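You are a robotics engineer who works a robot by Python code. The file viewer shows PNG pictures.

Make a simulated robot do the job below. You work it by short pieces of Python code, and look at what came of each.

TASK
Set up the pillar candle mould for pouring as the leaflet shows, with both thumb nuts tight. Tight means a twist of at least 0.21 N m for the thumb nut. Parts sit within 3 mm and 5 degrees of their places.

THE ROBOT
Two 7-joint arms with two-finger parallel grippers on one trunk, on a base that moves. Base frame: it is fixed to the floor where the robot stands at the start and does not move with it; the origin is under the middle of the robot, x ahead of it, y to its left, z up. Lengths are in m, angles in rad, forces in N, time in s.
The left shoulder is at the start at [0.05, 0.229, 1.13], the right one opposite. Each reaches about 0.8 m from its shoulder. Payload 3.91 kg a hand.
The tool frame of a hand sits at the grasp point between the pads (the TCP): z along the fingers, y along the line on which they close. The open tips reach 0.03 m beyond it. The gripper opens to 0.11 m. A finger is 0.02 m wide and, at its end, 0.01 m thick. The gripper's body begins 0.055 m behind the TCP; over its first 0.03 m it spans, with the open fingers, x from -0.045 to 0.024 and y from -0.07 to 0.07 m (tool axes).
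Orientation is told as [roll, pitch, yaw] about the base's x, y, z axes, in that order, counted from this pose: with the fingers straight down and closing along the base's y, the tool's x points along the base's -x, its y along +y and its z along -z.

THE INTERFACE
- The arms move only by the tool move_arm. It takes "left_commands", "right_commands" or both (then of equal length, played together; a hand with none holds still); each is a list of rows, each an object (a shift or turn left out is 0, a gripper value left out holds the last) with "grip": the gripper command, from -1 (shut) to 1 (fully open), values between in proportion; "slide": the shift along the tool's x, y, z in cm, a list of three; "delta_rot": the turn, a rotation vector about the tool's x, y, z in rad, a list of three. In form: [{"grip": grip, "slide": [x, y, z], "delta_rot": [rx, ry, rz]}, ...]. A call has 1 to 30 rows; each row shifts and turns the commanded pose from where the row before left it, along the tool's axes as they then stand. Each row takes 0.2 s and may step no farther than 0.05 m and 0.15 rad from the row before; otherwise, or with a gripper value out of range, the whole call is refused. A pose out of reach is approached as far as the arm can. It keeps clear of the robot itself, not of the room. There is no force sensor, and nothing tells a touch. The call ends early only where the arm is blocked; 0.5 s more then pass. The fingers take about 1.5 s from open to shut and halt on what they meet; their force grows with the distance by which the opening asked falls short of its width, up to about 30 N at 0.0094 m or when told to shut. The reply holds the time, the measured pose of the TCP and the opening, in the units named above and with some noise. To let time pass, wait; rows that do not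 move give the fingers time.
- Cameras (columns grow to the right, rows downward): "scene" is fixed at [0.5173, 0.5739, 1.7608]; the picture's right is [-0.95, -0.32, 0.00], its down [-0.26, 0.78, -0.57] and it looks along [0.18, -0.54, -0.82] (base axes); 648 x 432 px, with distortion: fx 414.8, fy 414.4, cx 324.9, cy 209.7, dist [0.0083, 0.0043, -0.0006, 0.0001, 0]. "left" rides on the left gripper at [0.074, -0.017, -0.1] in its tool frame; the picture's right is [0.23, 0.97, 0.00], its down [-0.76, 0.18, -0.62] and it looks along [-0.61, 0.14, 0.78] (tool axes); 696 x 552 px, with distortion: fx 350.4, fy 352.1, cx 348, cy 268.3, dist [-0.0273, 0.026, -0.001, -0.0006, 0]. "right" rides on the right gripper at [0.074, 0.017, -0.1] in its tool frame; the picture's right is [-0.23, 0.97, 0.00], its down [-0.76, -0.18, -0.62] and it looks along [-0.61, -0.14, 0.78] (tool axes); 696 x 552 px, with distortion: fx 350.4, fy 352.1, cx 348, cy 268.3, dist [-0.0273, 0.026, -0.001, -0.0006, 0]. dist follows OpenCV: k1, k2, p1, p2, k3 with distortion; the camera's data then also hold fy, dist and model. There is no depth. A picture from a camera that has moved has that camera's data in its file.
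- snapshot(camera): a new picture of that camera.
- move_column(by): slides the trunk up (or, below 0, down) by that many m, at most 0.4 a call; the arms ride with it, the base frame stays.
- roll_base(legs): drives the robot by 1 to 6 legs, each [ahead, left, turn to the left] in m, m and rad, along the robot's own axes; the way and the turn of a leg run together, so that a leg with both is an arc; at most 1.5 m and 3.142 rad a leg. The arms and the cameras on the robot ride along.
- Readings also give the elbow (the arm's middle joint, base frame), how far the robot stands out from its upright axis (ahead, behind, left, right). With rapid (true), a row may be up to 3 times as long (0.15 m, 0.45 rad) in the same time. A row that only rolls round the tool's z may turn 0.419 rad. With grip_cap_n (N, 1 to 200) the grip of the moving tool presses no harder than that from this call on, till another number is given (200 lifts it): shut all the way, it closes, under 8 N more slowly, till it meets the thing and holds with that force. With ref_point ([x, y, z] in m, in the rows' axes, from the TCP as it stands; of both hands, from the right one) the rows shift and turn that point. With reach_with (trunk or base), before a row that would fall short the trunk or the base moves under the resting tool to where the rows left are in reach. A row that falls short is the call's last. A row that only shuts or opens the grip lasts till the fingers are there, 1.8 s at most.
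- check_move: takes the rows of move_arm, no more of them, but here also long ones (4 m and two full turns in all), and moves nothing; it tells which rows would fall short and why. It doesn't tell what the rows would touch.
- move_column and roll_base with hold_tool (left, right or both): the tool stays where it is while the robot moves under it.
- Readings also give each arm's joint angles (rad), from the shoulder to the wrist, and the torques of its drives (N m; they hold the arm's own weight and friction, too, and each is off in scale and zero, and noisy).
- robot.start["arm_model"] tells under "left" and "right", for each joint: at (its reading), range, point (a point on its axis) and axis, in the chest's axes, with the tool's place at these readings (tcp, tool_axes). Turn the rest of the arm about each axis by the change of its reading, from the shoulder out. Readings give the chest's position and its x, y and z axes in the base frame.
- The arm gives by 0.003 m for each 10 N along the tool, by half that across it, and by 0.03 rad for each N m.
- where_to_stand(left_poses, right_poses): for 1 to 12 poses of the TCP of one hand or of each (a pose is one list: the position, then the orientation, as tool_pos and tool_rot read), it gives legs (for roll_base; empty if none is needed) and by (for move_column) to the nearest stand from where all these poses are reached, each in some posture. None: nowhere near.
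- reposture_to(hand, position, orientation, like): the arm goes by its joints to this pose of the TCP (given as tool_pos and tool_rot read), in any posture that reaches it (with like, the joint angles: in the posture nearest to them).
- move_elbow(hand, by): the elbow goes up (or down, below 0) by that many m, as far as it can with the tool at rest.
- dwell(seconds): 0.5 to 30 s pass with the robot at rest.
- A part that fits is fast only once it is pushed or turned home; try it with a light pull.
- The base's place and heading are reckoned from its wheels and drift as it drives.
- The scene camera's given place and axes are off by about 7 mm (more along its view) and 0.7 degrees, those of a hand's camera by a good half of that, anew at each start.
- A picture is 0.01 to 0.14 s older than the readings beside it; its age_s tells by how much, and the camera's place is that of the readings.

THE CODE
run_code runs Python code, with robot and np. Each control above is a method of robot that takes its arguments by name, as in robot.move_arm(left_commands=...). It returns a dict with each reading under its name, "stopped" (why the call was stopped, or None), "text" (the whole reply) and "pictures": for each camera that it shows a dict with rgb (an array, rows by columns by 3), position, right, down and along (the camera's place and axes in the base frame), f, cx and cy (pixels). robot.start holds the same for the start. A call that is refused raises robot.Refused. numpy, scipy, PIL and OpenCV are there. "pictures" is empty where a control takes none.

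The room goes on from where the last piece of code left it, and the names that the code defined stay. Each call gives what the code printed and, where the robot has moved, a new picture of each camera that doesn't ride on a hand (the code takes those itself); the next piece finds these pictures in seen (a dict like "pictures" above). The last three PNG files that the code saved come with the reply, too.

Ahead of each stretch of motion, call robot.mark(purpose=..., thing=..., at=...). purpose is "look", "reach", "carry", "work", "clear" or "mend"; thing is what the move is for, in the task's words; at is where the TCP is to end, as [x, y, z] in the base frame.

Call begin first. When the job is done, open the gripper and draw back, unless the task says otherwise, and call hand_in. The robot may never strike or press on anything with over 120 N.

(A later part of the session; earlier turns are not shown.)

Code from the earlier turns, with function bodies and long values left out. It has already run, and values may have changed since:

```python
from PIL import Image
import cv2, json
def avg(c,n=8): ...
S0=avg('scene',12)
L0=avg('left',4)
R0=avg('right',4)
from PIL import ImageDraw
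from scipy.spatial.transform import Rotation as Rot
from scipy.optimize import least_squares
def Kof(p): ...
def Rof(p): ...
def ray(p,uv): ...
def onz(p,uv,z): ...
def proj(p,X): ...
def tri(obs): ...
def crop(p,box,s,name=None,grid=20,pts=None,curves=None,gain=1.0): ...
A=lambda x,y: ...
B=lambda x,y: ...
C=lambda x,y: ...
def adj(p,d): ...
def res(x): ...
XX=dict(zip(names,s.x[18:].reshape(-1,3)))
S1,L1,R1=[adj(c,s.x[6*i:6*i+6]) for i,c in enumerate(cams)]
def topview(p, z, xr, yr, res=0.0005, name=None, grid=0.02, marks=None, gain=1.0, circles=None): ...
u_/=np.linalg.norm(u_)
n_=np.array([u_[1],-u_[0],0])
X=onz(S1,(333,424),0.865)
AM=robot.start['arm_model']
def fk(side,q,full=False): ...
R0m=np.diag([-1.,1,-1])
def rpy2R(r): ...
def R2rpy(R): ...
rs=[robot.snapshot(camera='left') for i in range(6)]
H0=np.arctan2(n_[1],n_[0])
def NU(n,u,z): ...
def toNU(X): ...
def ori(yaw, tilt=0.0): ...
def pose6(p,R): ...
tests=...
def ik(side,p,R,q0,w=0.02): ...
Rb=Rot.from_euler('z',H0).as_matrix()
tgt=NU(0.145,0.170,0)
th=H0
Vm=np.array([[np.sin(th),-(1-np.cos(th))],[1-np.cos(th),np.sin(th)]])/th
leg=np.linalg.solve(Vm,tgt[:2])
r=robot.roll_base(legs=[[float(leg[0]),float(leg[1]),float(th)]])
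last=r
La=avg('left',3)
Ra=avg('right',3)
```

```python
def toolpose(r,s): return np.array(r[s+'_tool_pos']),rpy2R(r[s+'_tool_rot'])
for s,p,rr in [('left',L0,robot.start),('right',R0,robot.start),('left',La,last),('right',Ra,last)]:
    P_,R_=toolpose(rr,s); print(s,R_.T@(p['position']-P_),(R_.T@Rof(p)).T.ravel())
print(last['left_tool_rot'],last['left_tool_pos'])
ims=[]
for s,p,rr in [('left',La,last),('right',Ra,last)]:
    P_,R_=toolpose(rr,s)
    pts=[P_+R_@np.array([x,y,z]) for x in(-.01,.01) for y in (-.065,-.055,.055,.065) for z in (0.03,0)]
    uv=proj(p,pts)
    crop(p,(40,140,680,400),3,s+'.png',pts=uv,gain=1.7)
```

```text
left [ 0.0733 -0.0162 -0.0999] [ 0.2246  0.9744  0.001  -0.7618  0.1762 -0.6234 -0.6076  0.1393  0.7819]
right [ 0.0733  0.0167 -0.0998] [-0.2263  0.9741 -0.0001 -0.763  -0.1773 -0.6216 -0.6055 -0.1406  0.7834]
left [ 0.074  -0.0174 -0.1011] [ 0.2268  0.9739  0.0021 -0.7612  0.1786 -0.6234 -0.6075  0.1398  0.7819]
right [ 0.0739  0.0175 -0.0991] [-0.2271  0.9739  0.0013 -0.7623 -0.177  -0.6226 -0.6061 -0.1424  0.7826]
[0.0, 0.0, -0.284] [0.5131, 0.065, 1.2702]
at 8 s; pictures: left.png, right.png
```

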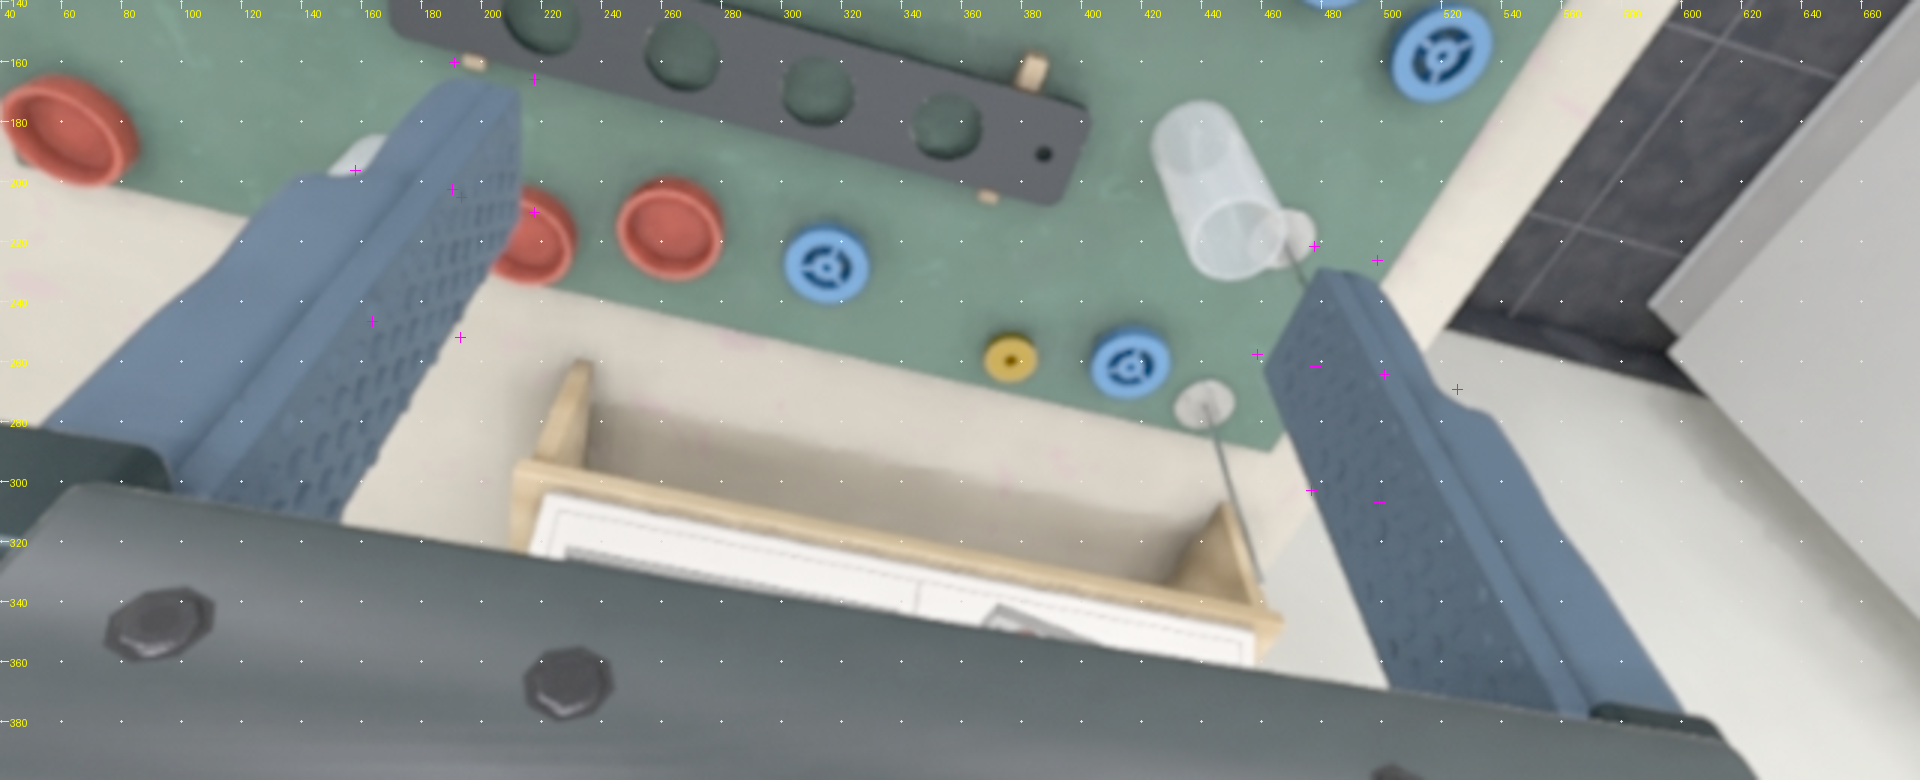

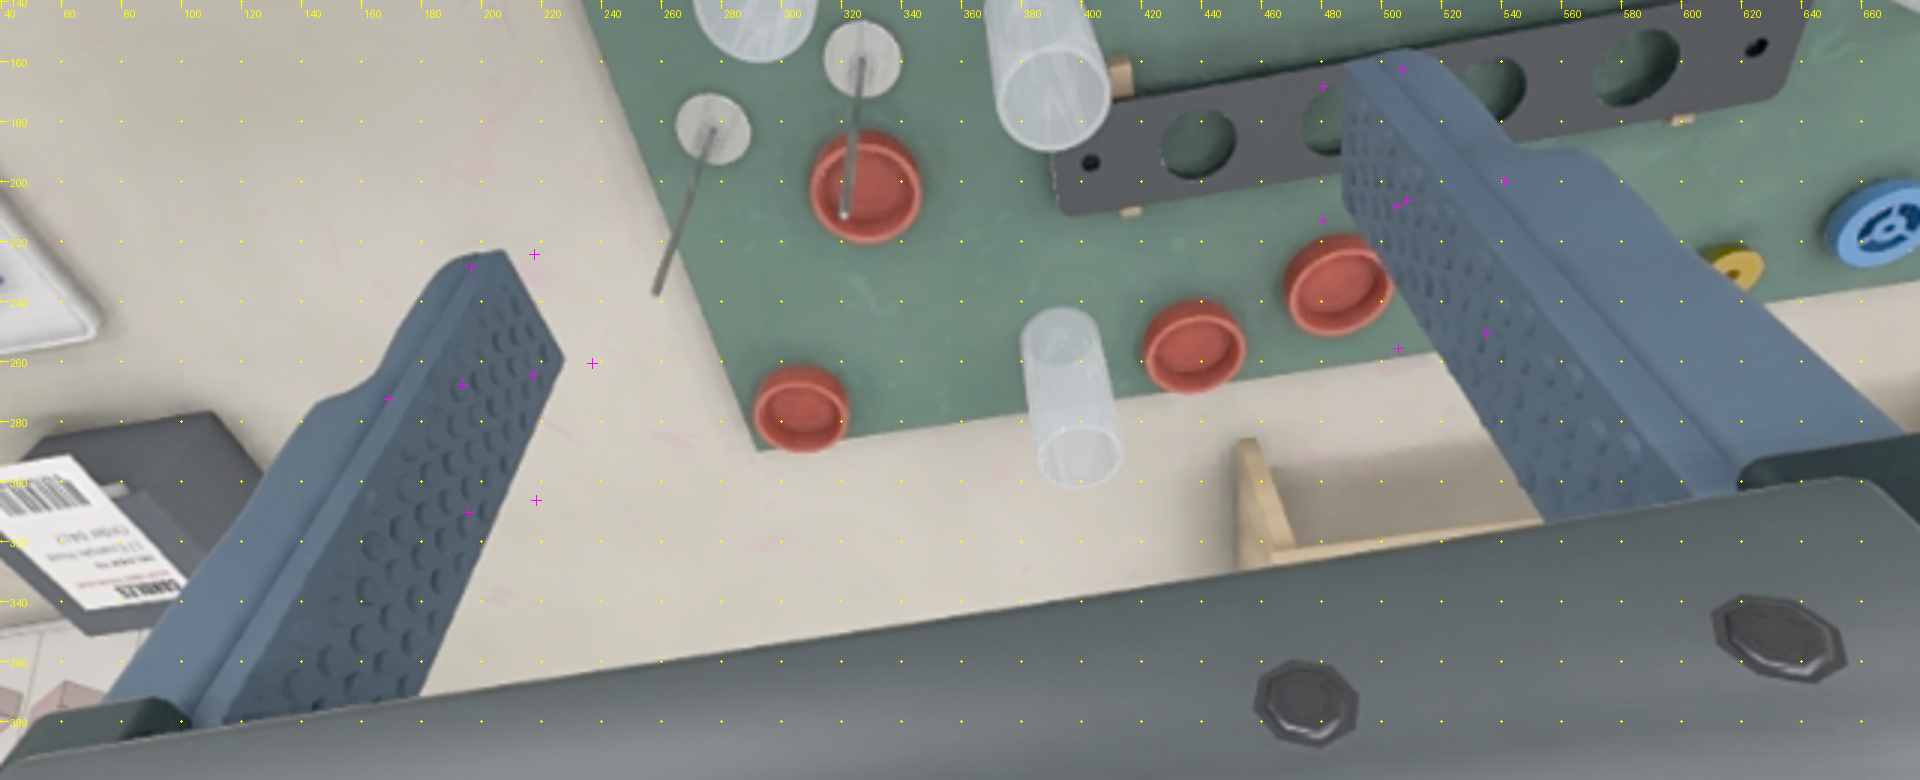

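```python
from scipy.ndimage import map_coordinates, gaussian_filter
import time
def chan(p,k):
    c=p.setdefault('_ch',{})
    if k not in c:
        f=p['f32'] if 'f32' in p else p['rgb'].astype(np.float32)
        R,G,B_=f[...,0],f[...,1],f[...,2]
        c[k]=gaussian_filter({'lum':(R+G+B_)/3,'red':R-G,'blue':B_-0.5*(G+R),'yel':R-B_,'grn':G-0.5*(R+B_),'R':R,'B':B_}[k],0.5)
    return c[k]
def findedge(p,k,uv,nrm,pol,sr=3.,thr=3.):
    # pol=+1: value rises along nrm
    ts=np.arange(-sr-1,sr+1.01,0.25)
    Q=uv[:,None,:]+ts[None,:,None]*nrm[:,None,:]
    V=map_coordinates(chan(p,k),[Q[...,1],Q[...,0]],order=3,mode='nearest',prefilter=False)
    g=pol*(V[:,4:]-V[:,:-4]); tt=ts[2:-2]
    i=g.argmax(1); ii=np.clip(i,2,len(tt)-3); ar=np.arange(len(uv))
    a,b,c=g[ar,ii-2],g[ar,ii],g[ar,ii+2]
    off=tt[ii]+0.5*np.clip(0.5*(a-c)/np.minimum(a-2*b+c,-1e-6),-1,1)
    h,w=p['rgb'].shape[:2]
    ok=(i>=2)&(i<=len(tt)-3)&(b>thr)&(uv[:,0]>5)&(uv[:,0]<w-6)&(uv[:,1]>5)&(uv[:,1]<h-6)
    return uv+off[:,None]*nrm,ok,b
# nominal mounts
def mount(s):
    sg=1 if s=='left' else -1
    t=np.array([0.074,-0.017*sg,-0.1]); al=-t/np.linalg.norm(t)
    return t,al
mts={}
for s,lst in [('left',[(L0,robot.start),(La,last)]),('right',[(R0,robot.start),(Ra,last)])]:
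    mts[s]=[(toolpose(rr,s)[1].T@(p['position']-toolpose(rr,s)[0]),toolpose(rr,s)[1].T@Rof(p)) for p,rr in lst]
Mir=np.diag([1,-1,1.]); Mc=np.diag([-1,1,1.])
tL=np.mean([m[0] for m in mts['left']]+[Mir@m[0] for m in mts['right']],0)
RL=Rot.from_matrix([m[1] for m in mts['left']]+[Mir@m[1]@Mc for m in mts['right']]).mean().as_matrix()
print(tL,RL.T)
MT={'left':(tL,RL),'right':(Mir@tL,Mir@RL@Mc)}
def tool_from_cam(p,s):
    t,Rm=MT[s]; R=Rof(p)@Rm.T; return np.array(p['position'])-R@t,R
PR={}; SG={}
def setp(k,v,sg):
    v=np.atleast_1d(np.array(v,float)); PR[k]=v.copy(); SG[k]=np.ones(len(v))*sg
    P0[k]=v.copy()
P0={}
for c in ['left','right']: setp('he_'+c,np.zeros(6),[.004,.004,.007,.006,.006,.006])
setp('he_scene',np.zeros(6),[.007,.007,.012,.01,.01,.01])
setp('st0',np.zeros(3),[.005,.005,.01])
def cam(im,Pp=None):
    Pp=Pp or PR; p=im['p']; d=Pp['he_'+im['cam']]; R=Rof(p) if '_R' not in p else p['_R']; p['_R']=R
    o=np.array(p['position'])+R@d[:3]; R=R@Rot.from_rotvec(d[3:]).as_matrix()
    if 'e_'+im['id'] in Pp:
        e=Pp['e_'+im['id']]; o=o+e[:3]; R=Rot.from_rotvec(e[3:]).as_matrix()@R
    if im.get('stand')==0:
        e=Pp['st0']; Z=Rot.from_euler('z',e[2]).as_matrix(); o=Z@o+np.r_[e[:2],0]; R=Z@R
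    q={k:p[k] for k in ('f','fy','cx','cy','dist','rgb')}; q['position']=o; q['right'],q['down'],q['along']=R.T; q['_R']=R
    return q
_Rof=Rof
def Rof(p): return p['_R'] if '_R' in p else _Rof(p)
IM={}
def addim(id,p,c,stand=1,sg=(.0005,.001)):
    IM[id]=dict(id=id,p=p,cam=c,stand=stand,obs={})
    if c!='scene': setp('e_'+id,np.zeros(6),[sg[0]]*3+[sg[1]]*3)
    return IM[id]
addim('S0',S0,'scene'); addim('L0',L0,'left',0); addim('R0',R0,'right',0); addim('La',La,'left'); addim('Ra',Ra,'right')
cen=(XX['sLb']+XX['sRb'])/2
setp('plate',[cen[0],cen[1],0.89,H0],[.02,.02,.02,.05]); setp('pdim',[0.065,0.0275,0.036,0.166,0.1485,0.121,0.004],.003) # pitch, r recess, half w, half l, stud, stud h, stud r
setp('zmat',0.871,.02)
setp('bar',[0.6228,-0.024,0.89,H0],[.02,.02,.02,.05]); setp('bdim',[0.0175,0.027,0.166,0.0045,0.01],.003)
setp('cap',[0.0268,0.018],.003); setp('blue',[0.023,0.016],.003); setp('nut',[0.016,0.014],.004); setp('pin',[0.018,0.002,0.144],.003); setp('tube',[0.022,0.096],.003)
loc=dict(c1=XX['cap1'],c2=XX['cap2'],c4=XX['cap4'],c3=onz(S1,A(792,374),.888),b1=XX['b1'],b2=XX['b2'],b3=XX['b3'],b4=onz(S1,A(348,865),.886),
 n1=onz(S1,A(425,740),.885),n2=onz(S1,A(755,1464),.885),p1=XX['p1b'],p2=XX['p2b'],p3=onz(S1,A(438,1091),.873),p4=onz(S1,A(214,950),.873),
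 t1=XX['t1t'],t2=XX['t2t'],t3=onz(S1,A(908,190),.967),t4=onz(S1,A(613,917),.967))
for k,v in loc.items(): setp(k,v[:2],.02); print(k,toNU(v))
def frame(v):
    c,s=np.cos(v[3]),np.sin(v[3]); return v[:3],np.array([c,s,0]),np.array([-s,c,0])
def circ(c,r,a): return c+r*np.c_[np.cos(a),np.sin(a),0*a]
def seat(i,Pp=None):
    Pp=Pp or PR; o,n,u=frame(Pp['plate']); return o+u*(i-2.5)*Pp['pdim'][0]
def stud(sg,Pp=None):
    Pp=Pp or PR; o,n,u=frame(Pp['plate']); return o+u*sg*Pp['pdim'][4]
KIND={'c':('cap','red'),'b':('blue','blue'),'n':('nut','yel'),'p':('pin','R'),'t':('tube','R')}
FE={}
def feat(name,s,Pp):
    if name in FE: return FE[name](s,Pp)
    k,w=name.split(':')
    if k=='rec': return circ(seat(int(w),Pp),Pp['pdim'][1],s)
    if k=='hole':
        o,n,u=frame(Pp['bar']); return circ(o+u*(int(w)-2.5)*Pp['pdim'][0],Pp['bdim'][0],s)
    if k in('pe','be'):
        o,n,u=frame(Pp['plate' if k=='pe' else 'bar']); hw,hl=Pp['pdim'][2:4] if k=='pe' else Pp['bdim'][1:3]; s=s[:,None]
        return {'f':o+n*hw-u*hl*s*-1,'n':o-n*hw-u*hl*s,'l':o+u*hl-n*hw*s,'r':o-u*hl+n*hw*s}[w]
    d=Pp[KIND[k[0]][0]]
    return circ(np.r_[Pp[k],Pp['zmat'][0]+(d[1] if w=='top' else 0)],d[0],s)
MASK={}
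for s_,poly in [('left',[(0,300),(50,275),(128,195),(160,192),(183,160),(218,162),(220,215),(160,310),(495,355),(455,262),(477,223),(502,226),(525,265),(545,273),(580,372),(696,380),(696,552),(0,552)]),
                ('right',[(0,380),(70,365),(138,268),(160,258),(183,220),(210,217),(234,260),(188,365),(545,310),(481,212),(481,155),(518,150),(545,182),(575,184),(670,275),(696,275),(696,552),(0,552)])]:
    m=np.zeros((552,696),np.uint8); cv2.fillPoly(m,[np.array(poly,np.int32)],1); MASK[s_]=m
def measure(im,name,s,ch,pol,sr=3,thr=4,sel=None,wt=1.,mask=True):
    q=cam(im); X=feat(name,s,PR); X2=feat(name,s+1e-3,PR)
    if ((X-q['position'])@q['along']).min()<0.02: return
    uv=proj(q,X); t=proj(q,X2)-uv; t/=np.linalg.norm(t,axis=1)[:,None]
    T3=X2-X; out3=np.cross(T3,[0,0,1.]); out3/=np.linalg.norm(out3,axis=1)[:,None]
    nr=np.c_[t[:,1],-t[:,0]]; nr*=np.sign(((proj(q,X+1e-4*out3)-uv)*nr).sum(1))[:,None]
    m,ok,st=findedge(im['p'],ch,uv,nr,pol,sr,thr)
    facing=((q['position']-X)*out3).sum(1)/np.linalg.norm(q['position']-X,axis=1)
    if sel=='far': ok&=facing<-0.02
    if sel=='near': ok&=facing>0.02
    if mask and im['cam']!='scene':
        M=im.get('mask',MASK[im['cam']]); h,w=M.shape
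        ok&=M[np.clip(uv[:,1],0,h-1).astype(int),np.clip(uv[:,0],0,w-1).astype(int)]==0
    if ok.sum()>=5:
        ok&=st>0.35*np.percentile(st[ok],75)
        im['obs'][name]=(s[ok],m[ok],nr[ok],wt)
    else: im['obs'].pop(name,None)
AN=np.linspace(0,2*np.pi,48,endpoint=False); LN=np.linspace(-.85,.85,30)
def meas_plate(im,sr=3,recs=(1,2,3,4)):
    for i in recs: measure(im,f'rec:{i}',AN,'lum',+1,sr,5)
    for w in 'fnlr': measure(im,'pe:'+w,LN if w in 'fn' else LN[::2]*.4,'lum',-1,sr,15,sel='far')
def meas_bar(im,sr=3):
    for w in 'fnlr': measure(im,'be:'+w,LN if w in 'fn' else LN[::2]*.8,'grn',+1,sr,3,sel='far')
def meas_part(im,k,sr=3):
    ch=KIND[k[0]][1]
    if k[0]=='p': measure(im,k+':top',AN,ch,-1,sr,12); return
    measure(im,k+':top',AN,ch,-1,sr,10,sel='far')
    if k[0] in 'ct': measure(im,k+':bot',AN,ch,-1,sr,10,sel='near',wt=.7)
EXTRA=[]
def solve(ims,keys,verbose=True):
    keys=[k for k in keys]+['e_'+i for i in ims if 'e_'+i in PR and 'e_'+i not in keys]
    sz=[len(PR[k]) for k in keys]; ix=np.r_[0,np.cumsum(sz)]
    x0=np.concatenate([PR[k] for k in keys]); pr=np.concatenate([P0[k] for k in keys]); sg=np.concatenate([SG[k] for k in keys])
    def unp(x):
        Pp=dict(PR)
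        for j,k in enumerate(keys): Pp[k]=x[ix[j]:ix[j+1]]
        return Pp
    def rim(i,Pp):
        im=IM[i]; q=cam(im,Pp); o=im['obs']
        if not o: return np.zeros(0)
        X=np.vstack([feat(n,v[0],Pp) for n,v in o.items()]); m=np.vstack([v[1] for v in o.values()]); nr=np.vstack([v[2] for v in o.values()]); w=np.concatenate([np.full(len(v[0]),v[3]) for v in o.values()])
        return ((proj(q,X)-m)*nr).sum(1)*w
    def rob(r): return np.sign(r)*0.4*np.sqrt(np.log1p((r/0.4)**2))/0.6
    def allr(x,only=None):
        Pp=unp(x); return [rob(rim(i,Pp)) if only is None or i==only else None for i in ims]+[np.concatenate([f(Pp) for f in EXTRA]+[(x-pr)/sg])]
    def f(x): return np.concatenate(allr(x))
    def jac(x):
        b=allr(x); b0=np.concatenate(b); J=np.zeros((len(b0),len(x)))
        for j,k in enumerate(keys):
            for c in range(ix[j],ix[j+1]):
                y=x.copy(); y[c]+=1e-6; a=allr(y,k[2:] if k.startswith('e_') else None)
                J[:,c]=(np.concatenate([bb if aa is None else aa for aa,bb in zip(a,b)])-b0)/1e-6
        return J
    s=least_squares(f,x0,jac=jac,x_scale=sg,max_nfev=15,ftol=1e-4)
    Pp=unp(s.x); PR.update({k:Pp[k].copy() for k in keys})
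    sd=np.sqrt(np.diag(np.linalg.inv(s.jac.T@s.jac)))
    global SD; SD={k:sd[ix[j]:ix[j+1]] for j,k in enumerate(keys)}
    if verbose: print({i:(len(rim(i,PR)),round(float(np.median(np.abs(rim(i,PR)))),2)) for i in ims if IM[i]['obs']})
def show(im,box,s,name,gain=1.3,extra=None,pts=None):
    q=cam(im); cur=[]; 
    for n,v in im['obs'].items():
        ss=np.linspace(-1,1,20) if n[:2] in('pe','be') else np.linspace(0,2*np.pi,60)
        cur.append(proj(q,feat(n,ss,PR)))
    for X in (extra or []): cur.append(proj(q,X))
    I=crop(im['p'],box,s,None,curves=cur,gain=gain,pts=None if pts is None else proj(q,pts)); d=ImageDraw.Draw(I)
    for v in im['obs'].values():
        for u,w in v[1]:
            a,b=(u-box[0]+.5)*s,(w-box[1]+.5)*s; d.ellipse([a-1,b-1,a+1,b+1],fill=(255,0,255))
    I.save(name)
# start from the hand-picked points
parts=list(loc)
for i,c in [('S0',S1),('L0',L1),('R0',R1)]:
    p=IM[i]['p']; R=Rof(p); PR['he_'+IM[i]['cam']]=np.r_[R.T@(c['position']-p['position']),Rot.from_matrix(R.T@_Rof(c)).as_rotvec()]
for i in ['La','Ra']:
    for k in parts: meas_part(IM[i],k,6)
    meas_plate(IM[i],5); show(IM[i],(0,0,696,330),2.7,i+'.png')
```

```text
[ 0.0736 -0.017  -0.1   ] [[ 0.2262  0.9741  0.0005]
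 [-0.7621  0.1773 -0.6227]
 [-0.6067  0.1405  0.7824]]
c1 [ 0.5949 -0.0799  0.8883]
c2 [ 0.7274 -0.1477  0.886 ]
c4 [0.6971 0.1521 0.8882]
c3 [0.7225 0.0782 0.888 ]
b1 [0.4723 0.4219 0.8861]
b2 [0.4989 0.491  0.886 ]
b3 [0.6947 0.2367 0.8862]
b4 [0.7115 0.4211 0.886 ]
n1 [0.7275 0.3524 0.885 ]
n2 [0.4223 0.5152 0.885 ]
p1 [ 0.5553 -0.1471  0.8721]
p2 [ 0.5349 -0.0679  0.8732]
p3 [0.6165 0.4725 0.873 ]
p4 [0.7351 0.4824 0.873 ]
t1 [ 0.4728 -0.089   0.967 ]
t2 [0.5276 0.0122 0.9684]
t3 [0.7095 0.0054 0.967 ]
t4 [0.5773 0.4021 0.967 ]
at 8 s; pictures: La.png, Ra.png
```

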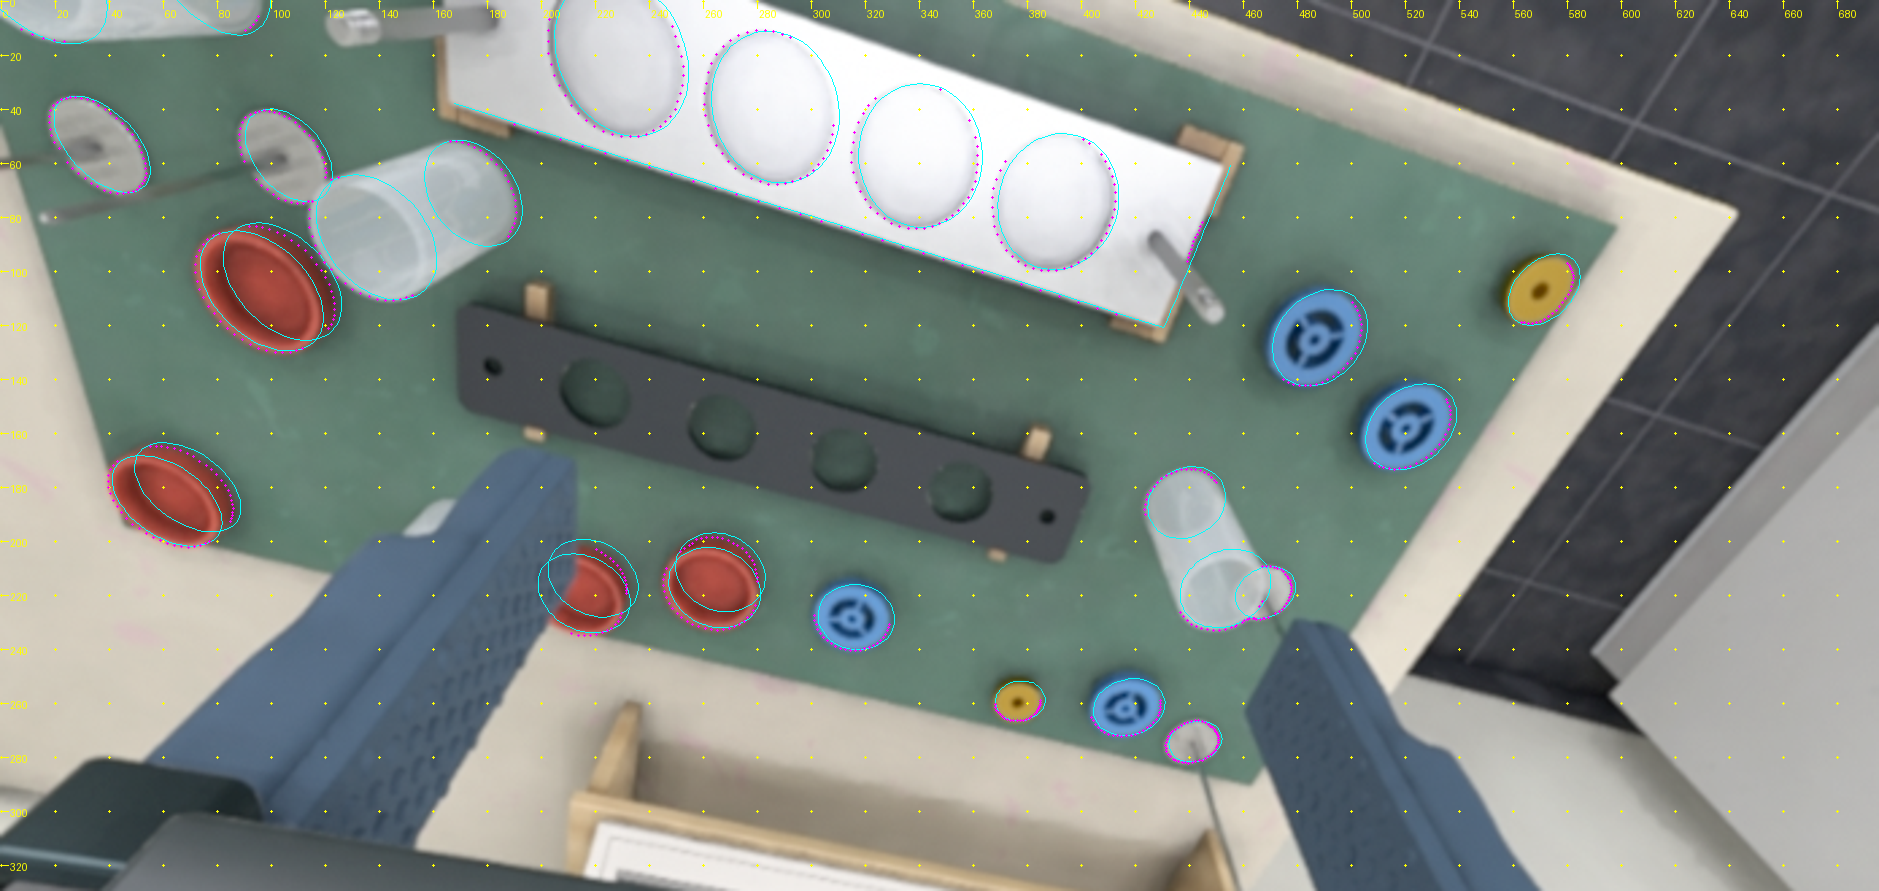

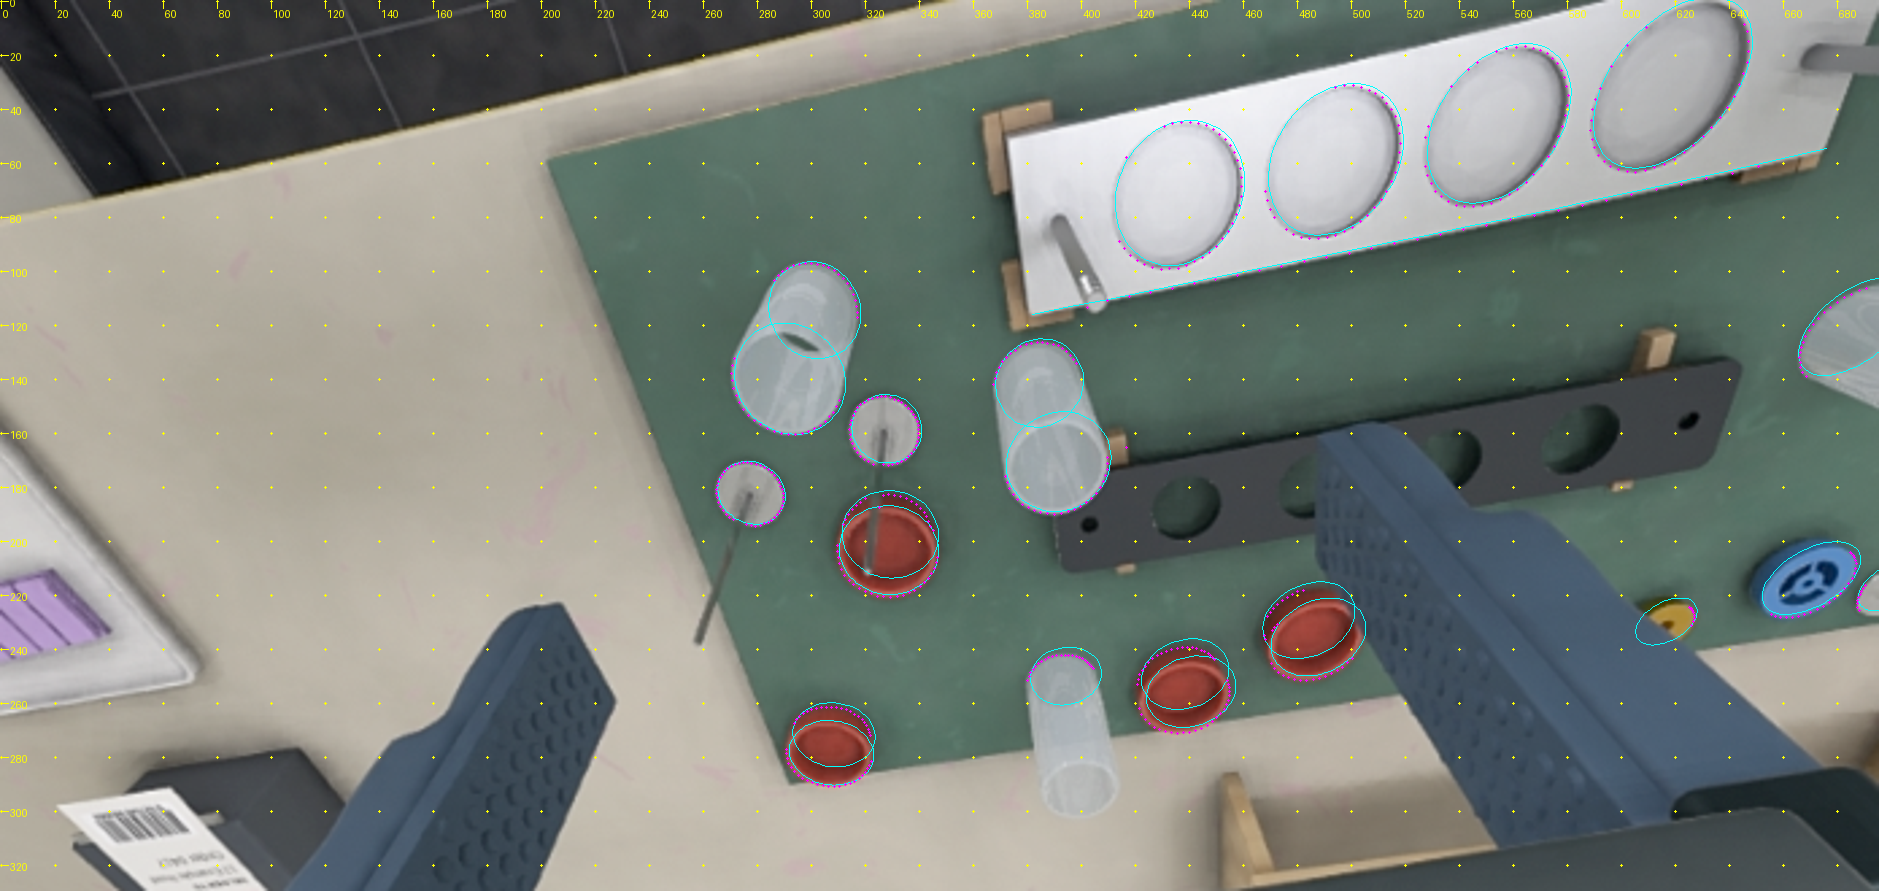

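```python
F3=lambda x,y:np.array([x/3+39.5,y/3+139.5])
TIPS={'left':[F3(520,90),F3(520,218),F3(1320,268),F3(1262,372)],'right':[F3(503,249),F3(565,358),F3(1342,62),F3(1342,202)]}
setp('fing',[0.055,0.03,0.01,0.],[.001,.001,.001,.0005])
def toolcam(s,Pp=None):
    Pp=Pp or PR; t,Rm=MT[s]; d=Pp['he_'+s]; q={k:La[k] for k in ('f','fy','cx','cy','dist')}
    q['position']=t+Rm@d[:3]; q['_R']=Rm@Rot.from_rotvec(d[3:]).as_matrix(); q['right'],q['down'],q['along']=q['_R'].T
    return q
def fres(Pp):
    g,z,w,x=Pp['fing']; X=[[x+w,-g,z],[x-w,-g,z],[x+w,g,z],[x-w,g,z]]
    return np.concatenate([(proj(toolcam(s,Pp),X)-TIPS[s]).ravel() for s in TIPS])/0.7
EXTRA[:]=[fres]
base_keys=['he_left','he_right','he_scene','st0','fing','plate','pdim','zmat','bar','bdim','cap','blue','nut','pin','tube']
t0=time.time()
for sr in (4,2.5,2):
    for i in IM:
        for k in parts: meas_part(IM[i],k,sr)
        meas_plate(IM[i],sr); meas_bar(IM[i],sr)
    solve(list(IM),base_keys+parts)
print(time.time()-t0)
for k in base_keys: print(k,PR[k],SD[k])
for k in parts: print(k,toNU(np.r_[PR[k],0])[:2],SD[k])
for i in IM:
    if 'e_'+i in PR: print(i,PR['e_'+i])
print(fres(PR)*.7)
show(IM['La'],(0,0,696,330),2.7,'a.png'); show(IM['R0'],(230,100,696,350),4,'b.png'); show(IM['S0'],(200,100,520,400),5,'c.png')
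```

```text
{'S0': (912, 0.09), 'L0': (606, 0.11), 'R0': (413, 0.09), 'La': (808, 0.09), 'Ra': (641, 0.1)}
{'S0': (907, 0.08), 'L0': (610, 0.11), 'R0': (413, 0.09), 'La': (796, 0.09), 'Ra': (646, 0.09)}
{'S0': (898, 0.08), 'L0': (609, 0.11), 'R0': (411, 0.09), 'La': (802, 0.09), 'Ra': (646, 0.09)}
30.563342094421387
he_left [ 0.     -0.0012 -0.0003  0.0029  0.0005 -0.0063] [0.0003 0.0008 0.002  0.0013 0.0014 0.0013]
he_right [ 0.0015 -0.0002  0.0065 -0.0024 -0.0021  0.0058] [0.0003 0.0008 0.002  0.0014 0.0014 0.0013]
he_scene [-0.0054 -0.0003 -0.0022  0.0003  0.0018 -0.0001] [0.0022 0.0019 0.0024 0.0015 0.0016 0.0015]
st0 [-0.0018 -0.0019 -0.001 ] [0.0007 0.0008 0.0011]
fing [0.0561 0.0297 0.0097 0.0001] [0.0007 0.001  0.0002 0.0005]
plate [ 0.4883  0.0211  0.8827 -0.3296] [0.0013 0.0006 0.0027 0.0017]
pdim [0.0658 0.0279 0.0362 0.1679 0.1485 0.121  0.004 ] [0.0002 0.0001 0.0001 0.0005 0.003  0.003  0.003 ]
zmat [0.8656] [0.0028]
bar [ 0.6281 -0.0271  0.8832 -0.3294] [0.0032 0.0012 0.0028 0.0023]
bdim [0.0175 0.0271 0.1674 0.0045 0.01  ] [0.003  0.003  0.0006 0.003  0.003 ]
cap [0.0267 0.0166] [0.0001 0.0004]
blue [0.0226 0.0139] [0.0002 0.0004]
nut [0.0149 0.0125] [0.0002 0.0007]
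pin [ 0.0182 -0.      0.144 ] [0.0001 0.0003 0.003 ]
tube [0.0219 0.0968] [0.0001 0.0005]
c1 [ 0.5994 -0.0836] [0.0014 0.0011]
c2 [ 0.7324 -0.1525] [0.0017 0.0014]
c4 [0.7038 0.15  ] [0.0018 0.0008]
c3 [0.7305 0.0729] [0.0018 0.0009]
b1 [0.4764 0.4235] [0.0015 0.001 ]
b2 [0.5034 0.4931] [0.0017 0.0012]
b3 [0.7008 0.2355] [0.0019 0.0008]
b4 [0.7181 0.422 ] [0.0021 0.001 ]
n1 [0.7338 0.3533] [0.0021 0.0009]
n2 [0.4258 0.5179] [0.0015 0.0013]
p1 [ 0.5588 -0.1511] [0.0013 0.0012]
p2 [ 0.5389 -0.0718] [0.0013 0.001 ]
p3 [0.622  0.4742] [0.0019 0.0011]
p4 [0.7418 0.4841] [0.0022 0.0011]
t1 [ 0.4745 -0.0923] [0.0012 0.001 ]
t2 [0.531  0.0096] [0.0013 0.0008]
t3 [0.7169 0.0008] [0.0017 0.0011]
t4 [0.5824 0.403 ] [0.0017 0.0009]
L0 [-0.0004 -0.0003 -0.0001 -0.0002  0.0001  0.0001]
R0 [ 0.0003  0.0002  0.0003 -0.0001 -0.0009 -0.0003]
La [-0.0003  0.0004 -0.0004  0.0006  0.0003 -0.0005]
Ra [ 0.0003 -0.0003  0.0002  0.0002  0.0003  0.0003]
[-0.1672  0.5269 -0.1102  1.0424 -0.0811 -0.5723  0.2429 -0.4139 -0.0086 -0.3732 -0.0271 -0.0249  0.1252  0.198  -0.2656 -0.4727]
at 8 s; pictures: a.png, b.png, c.png
```

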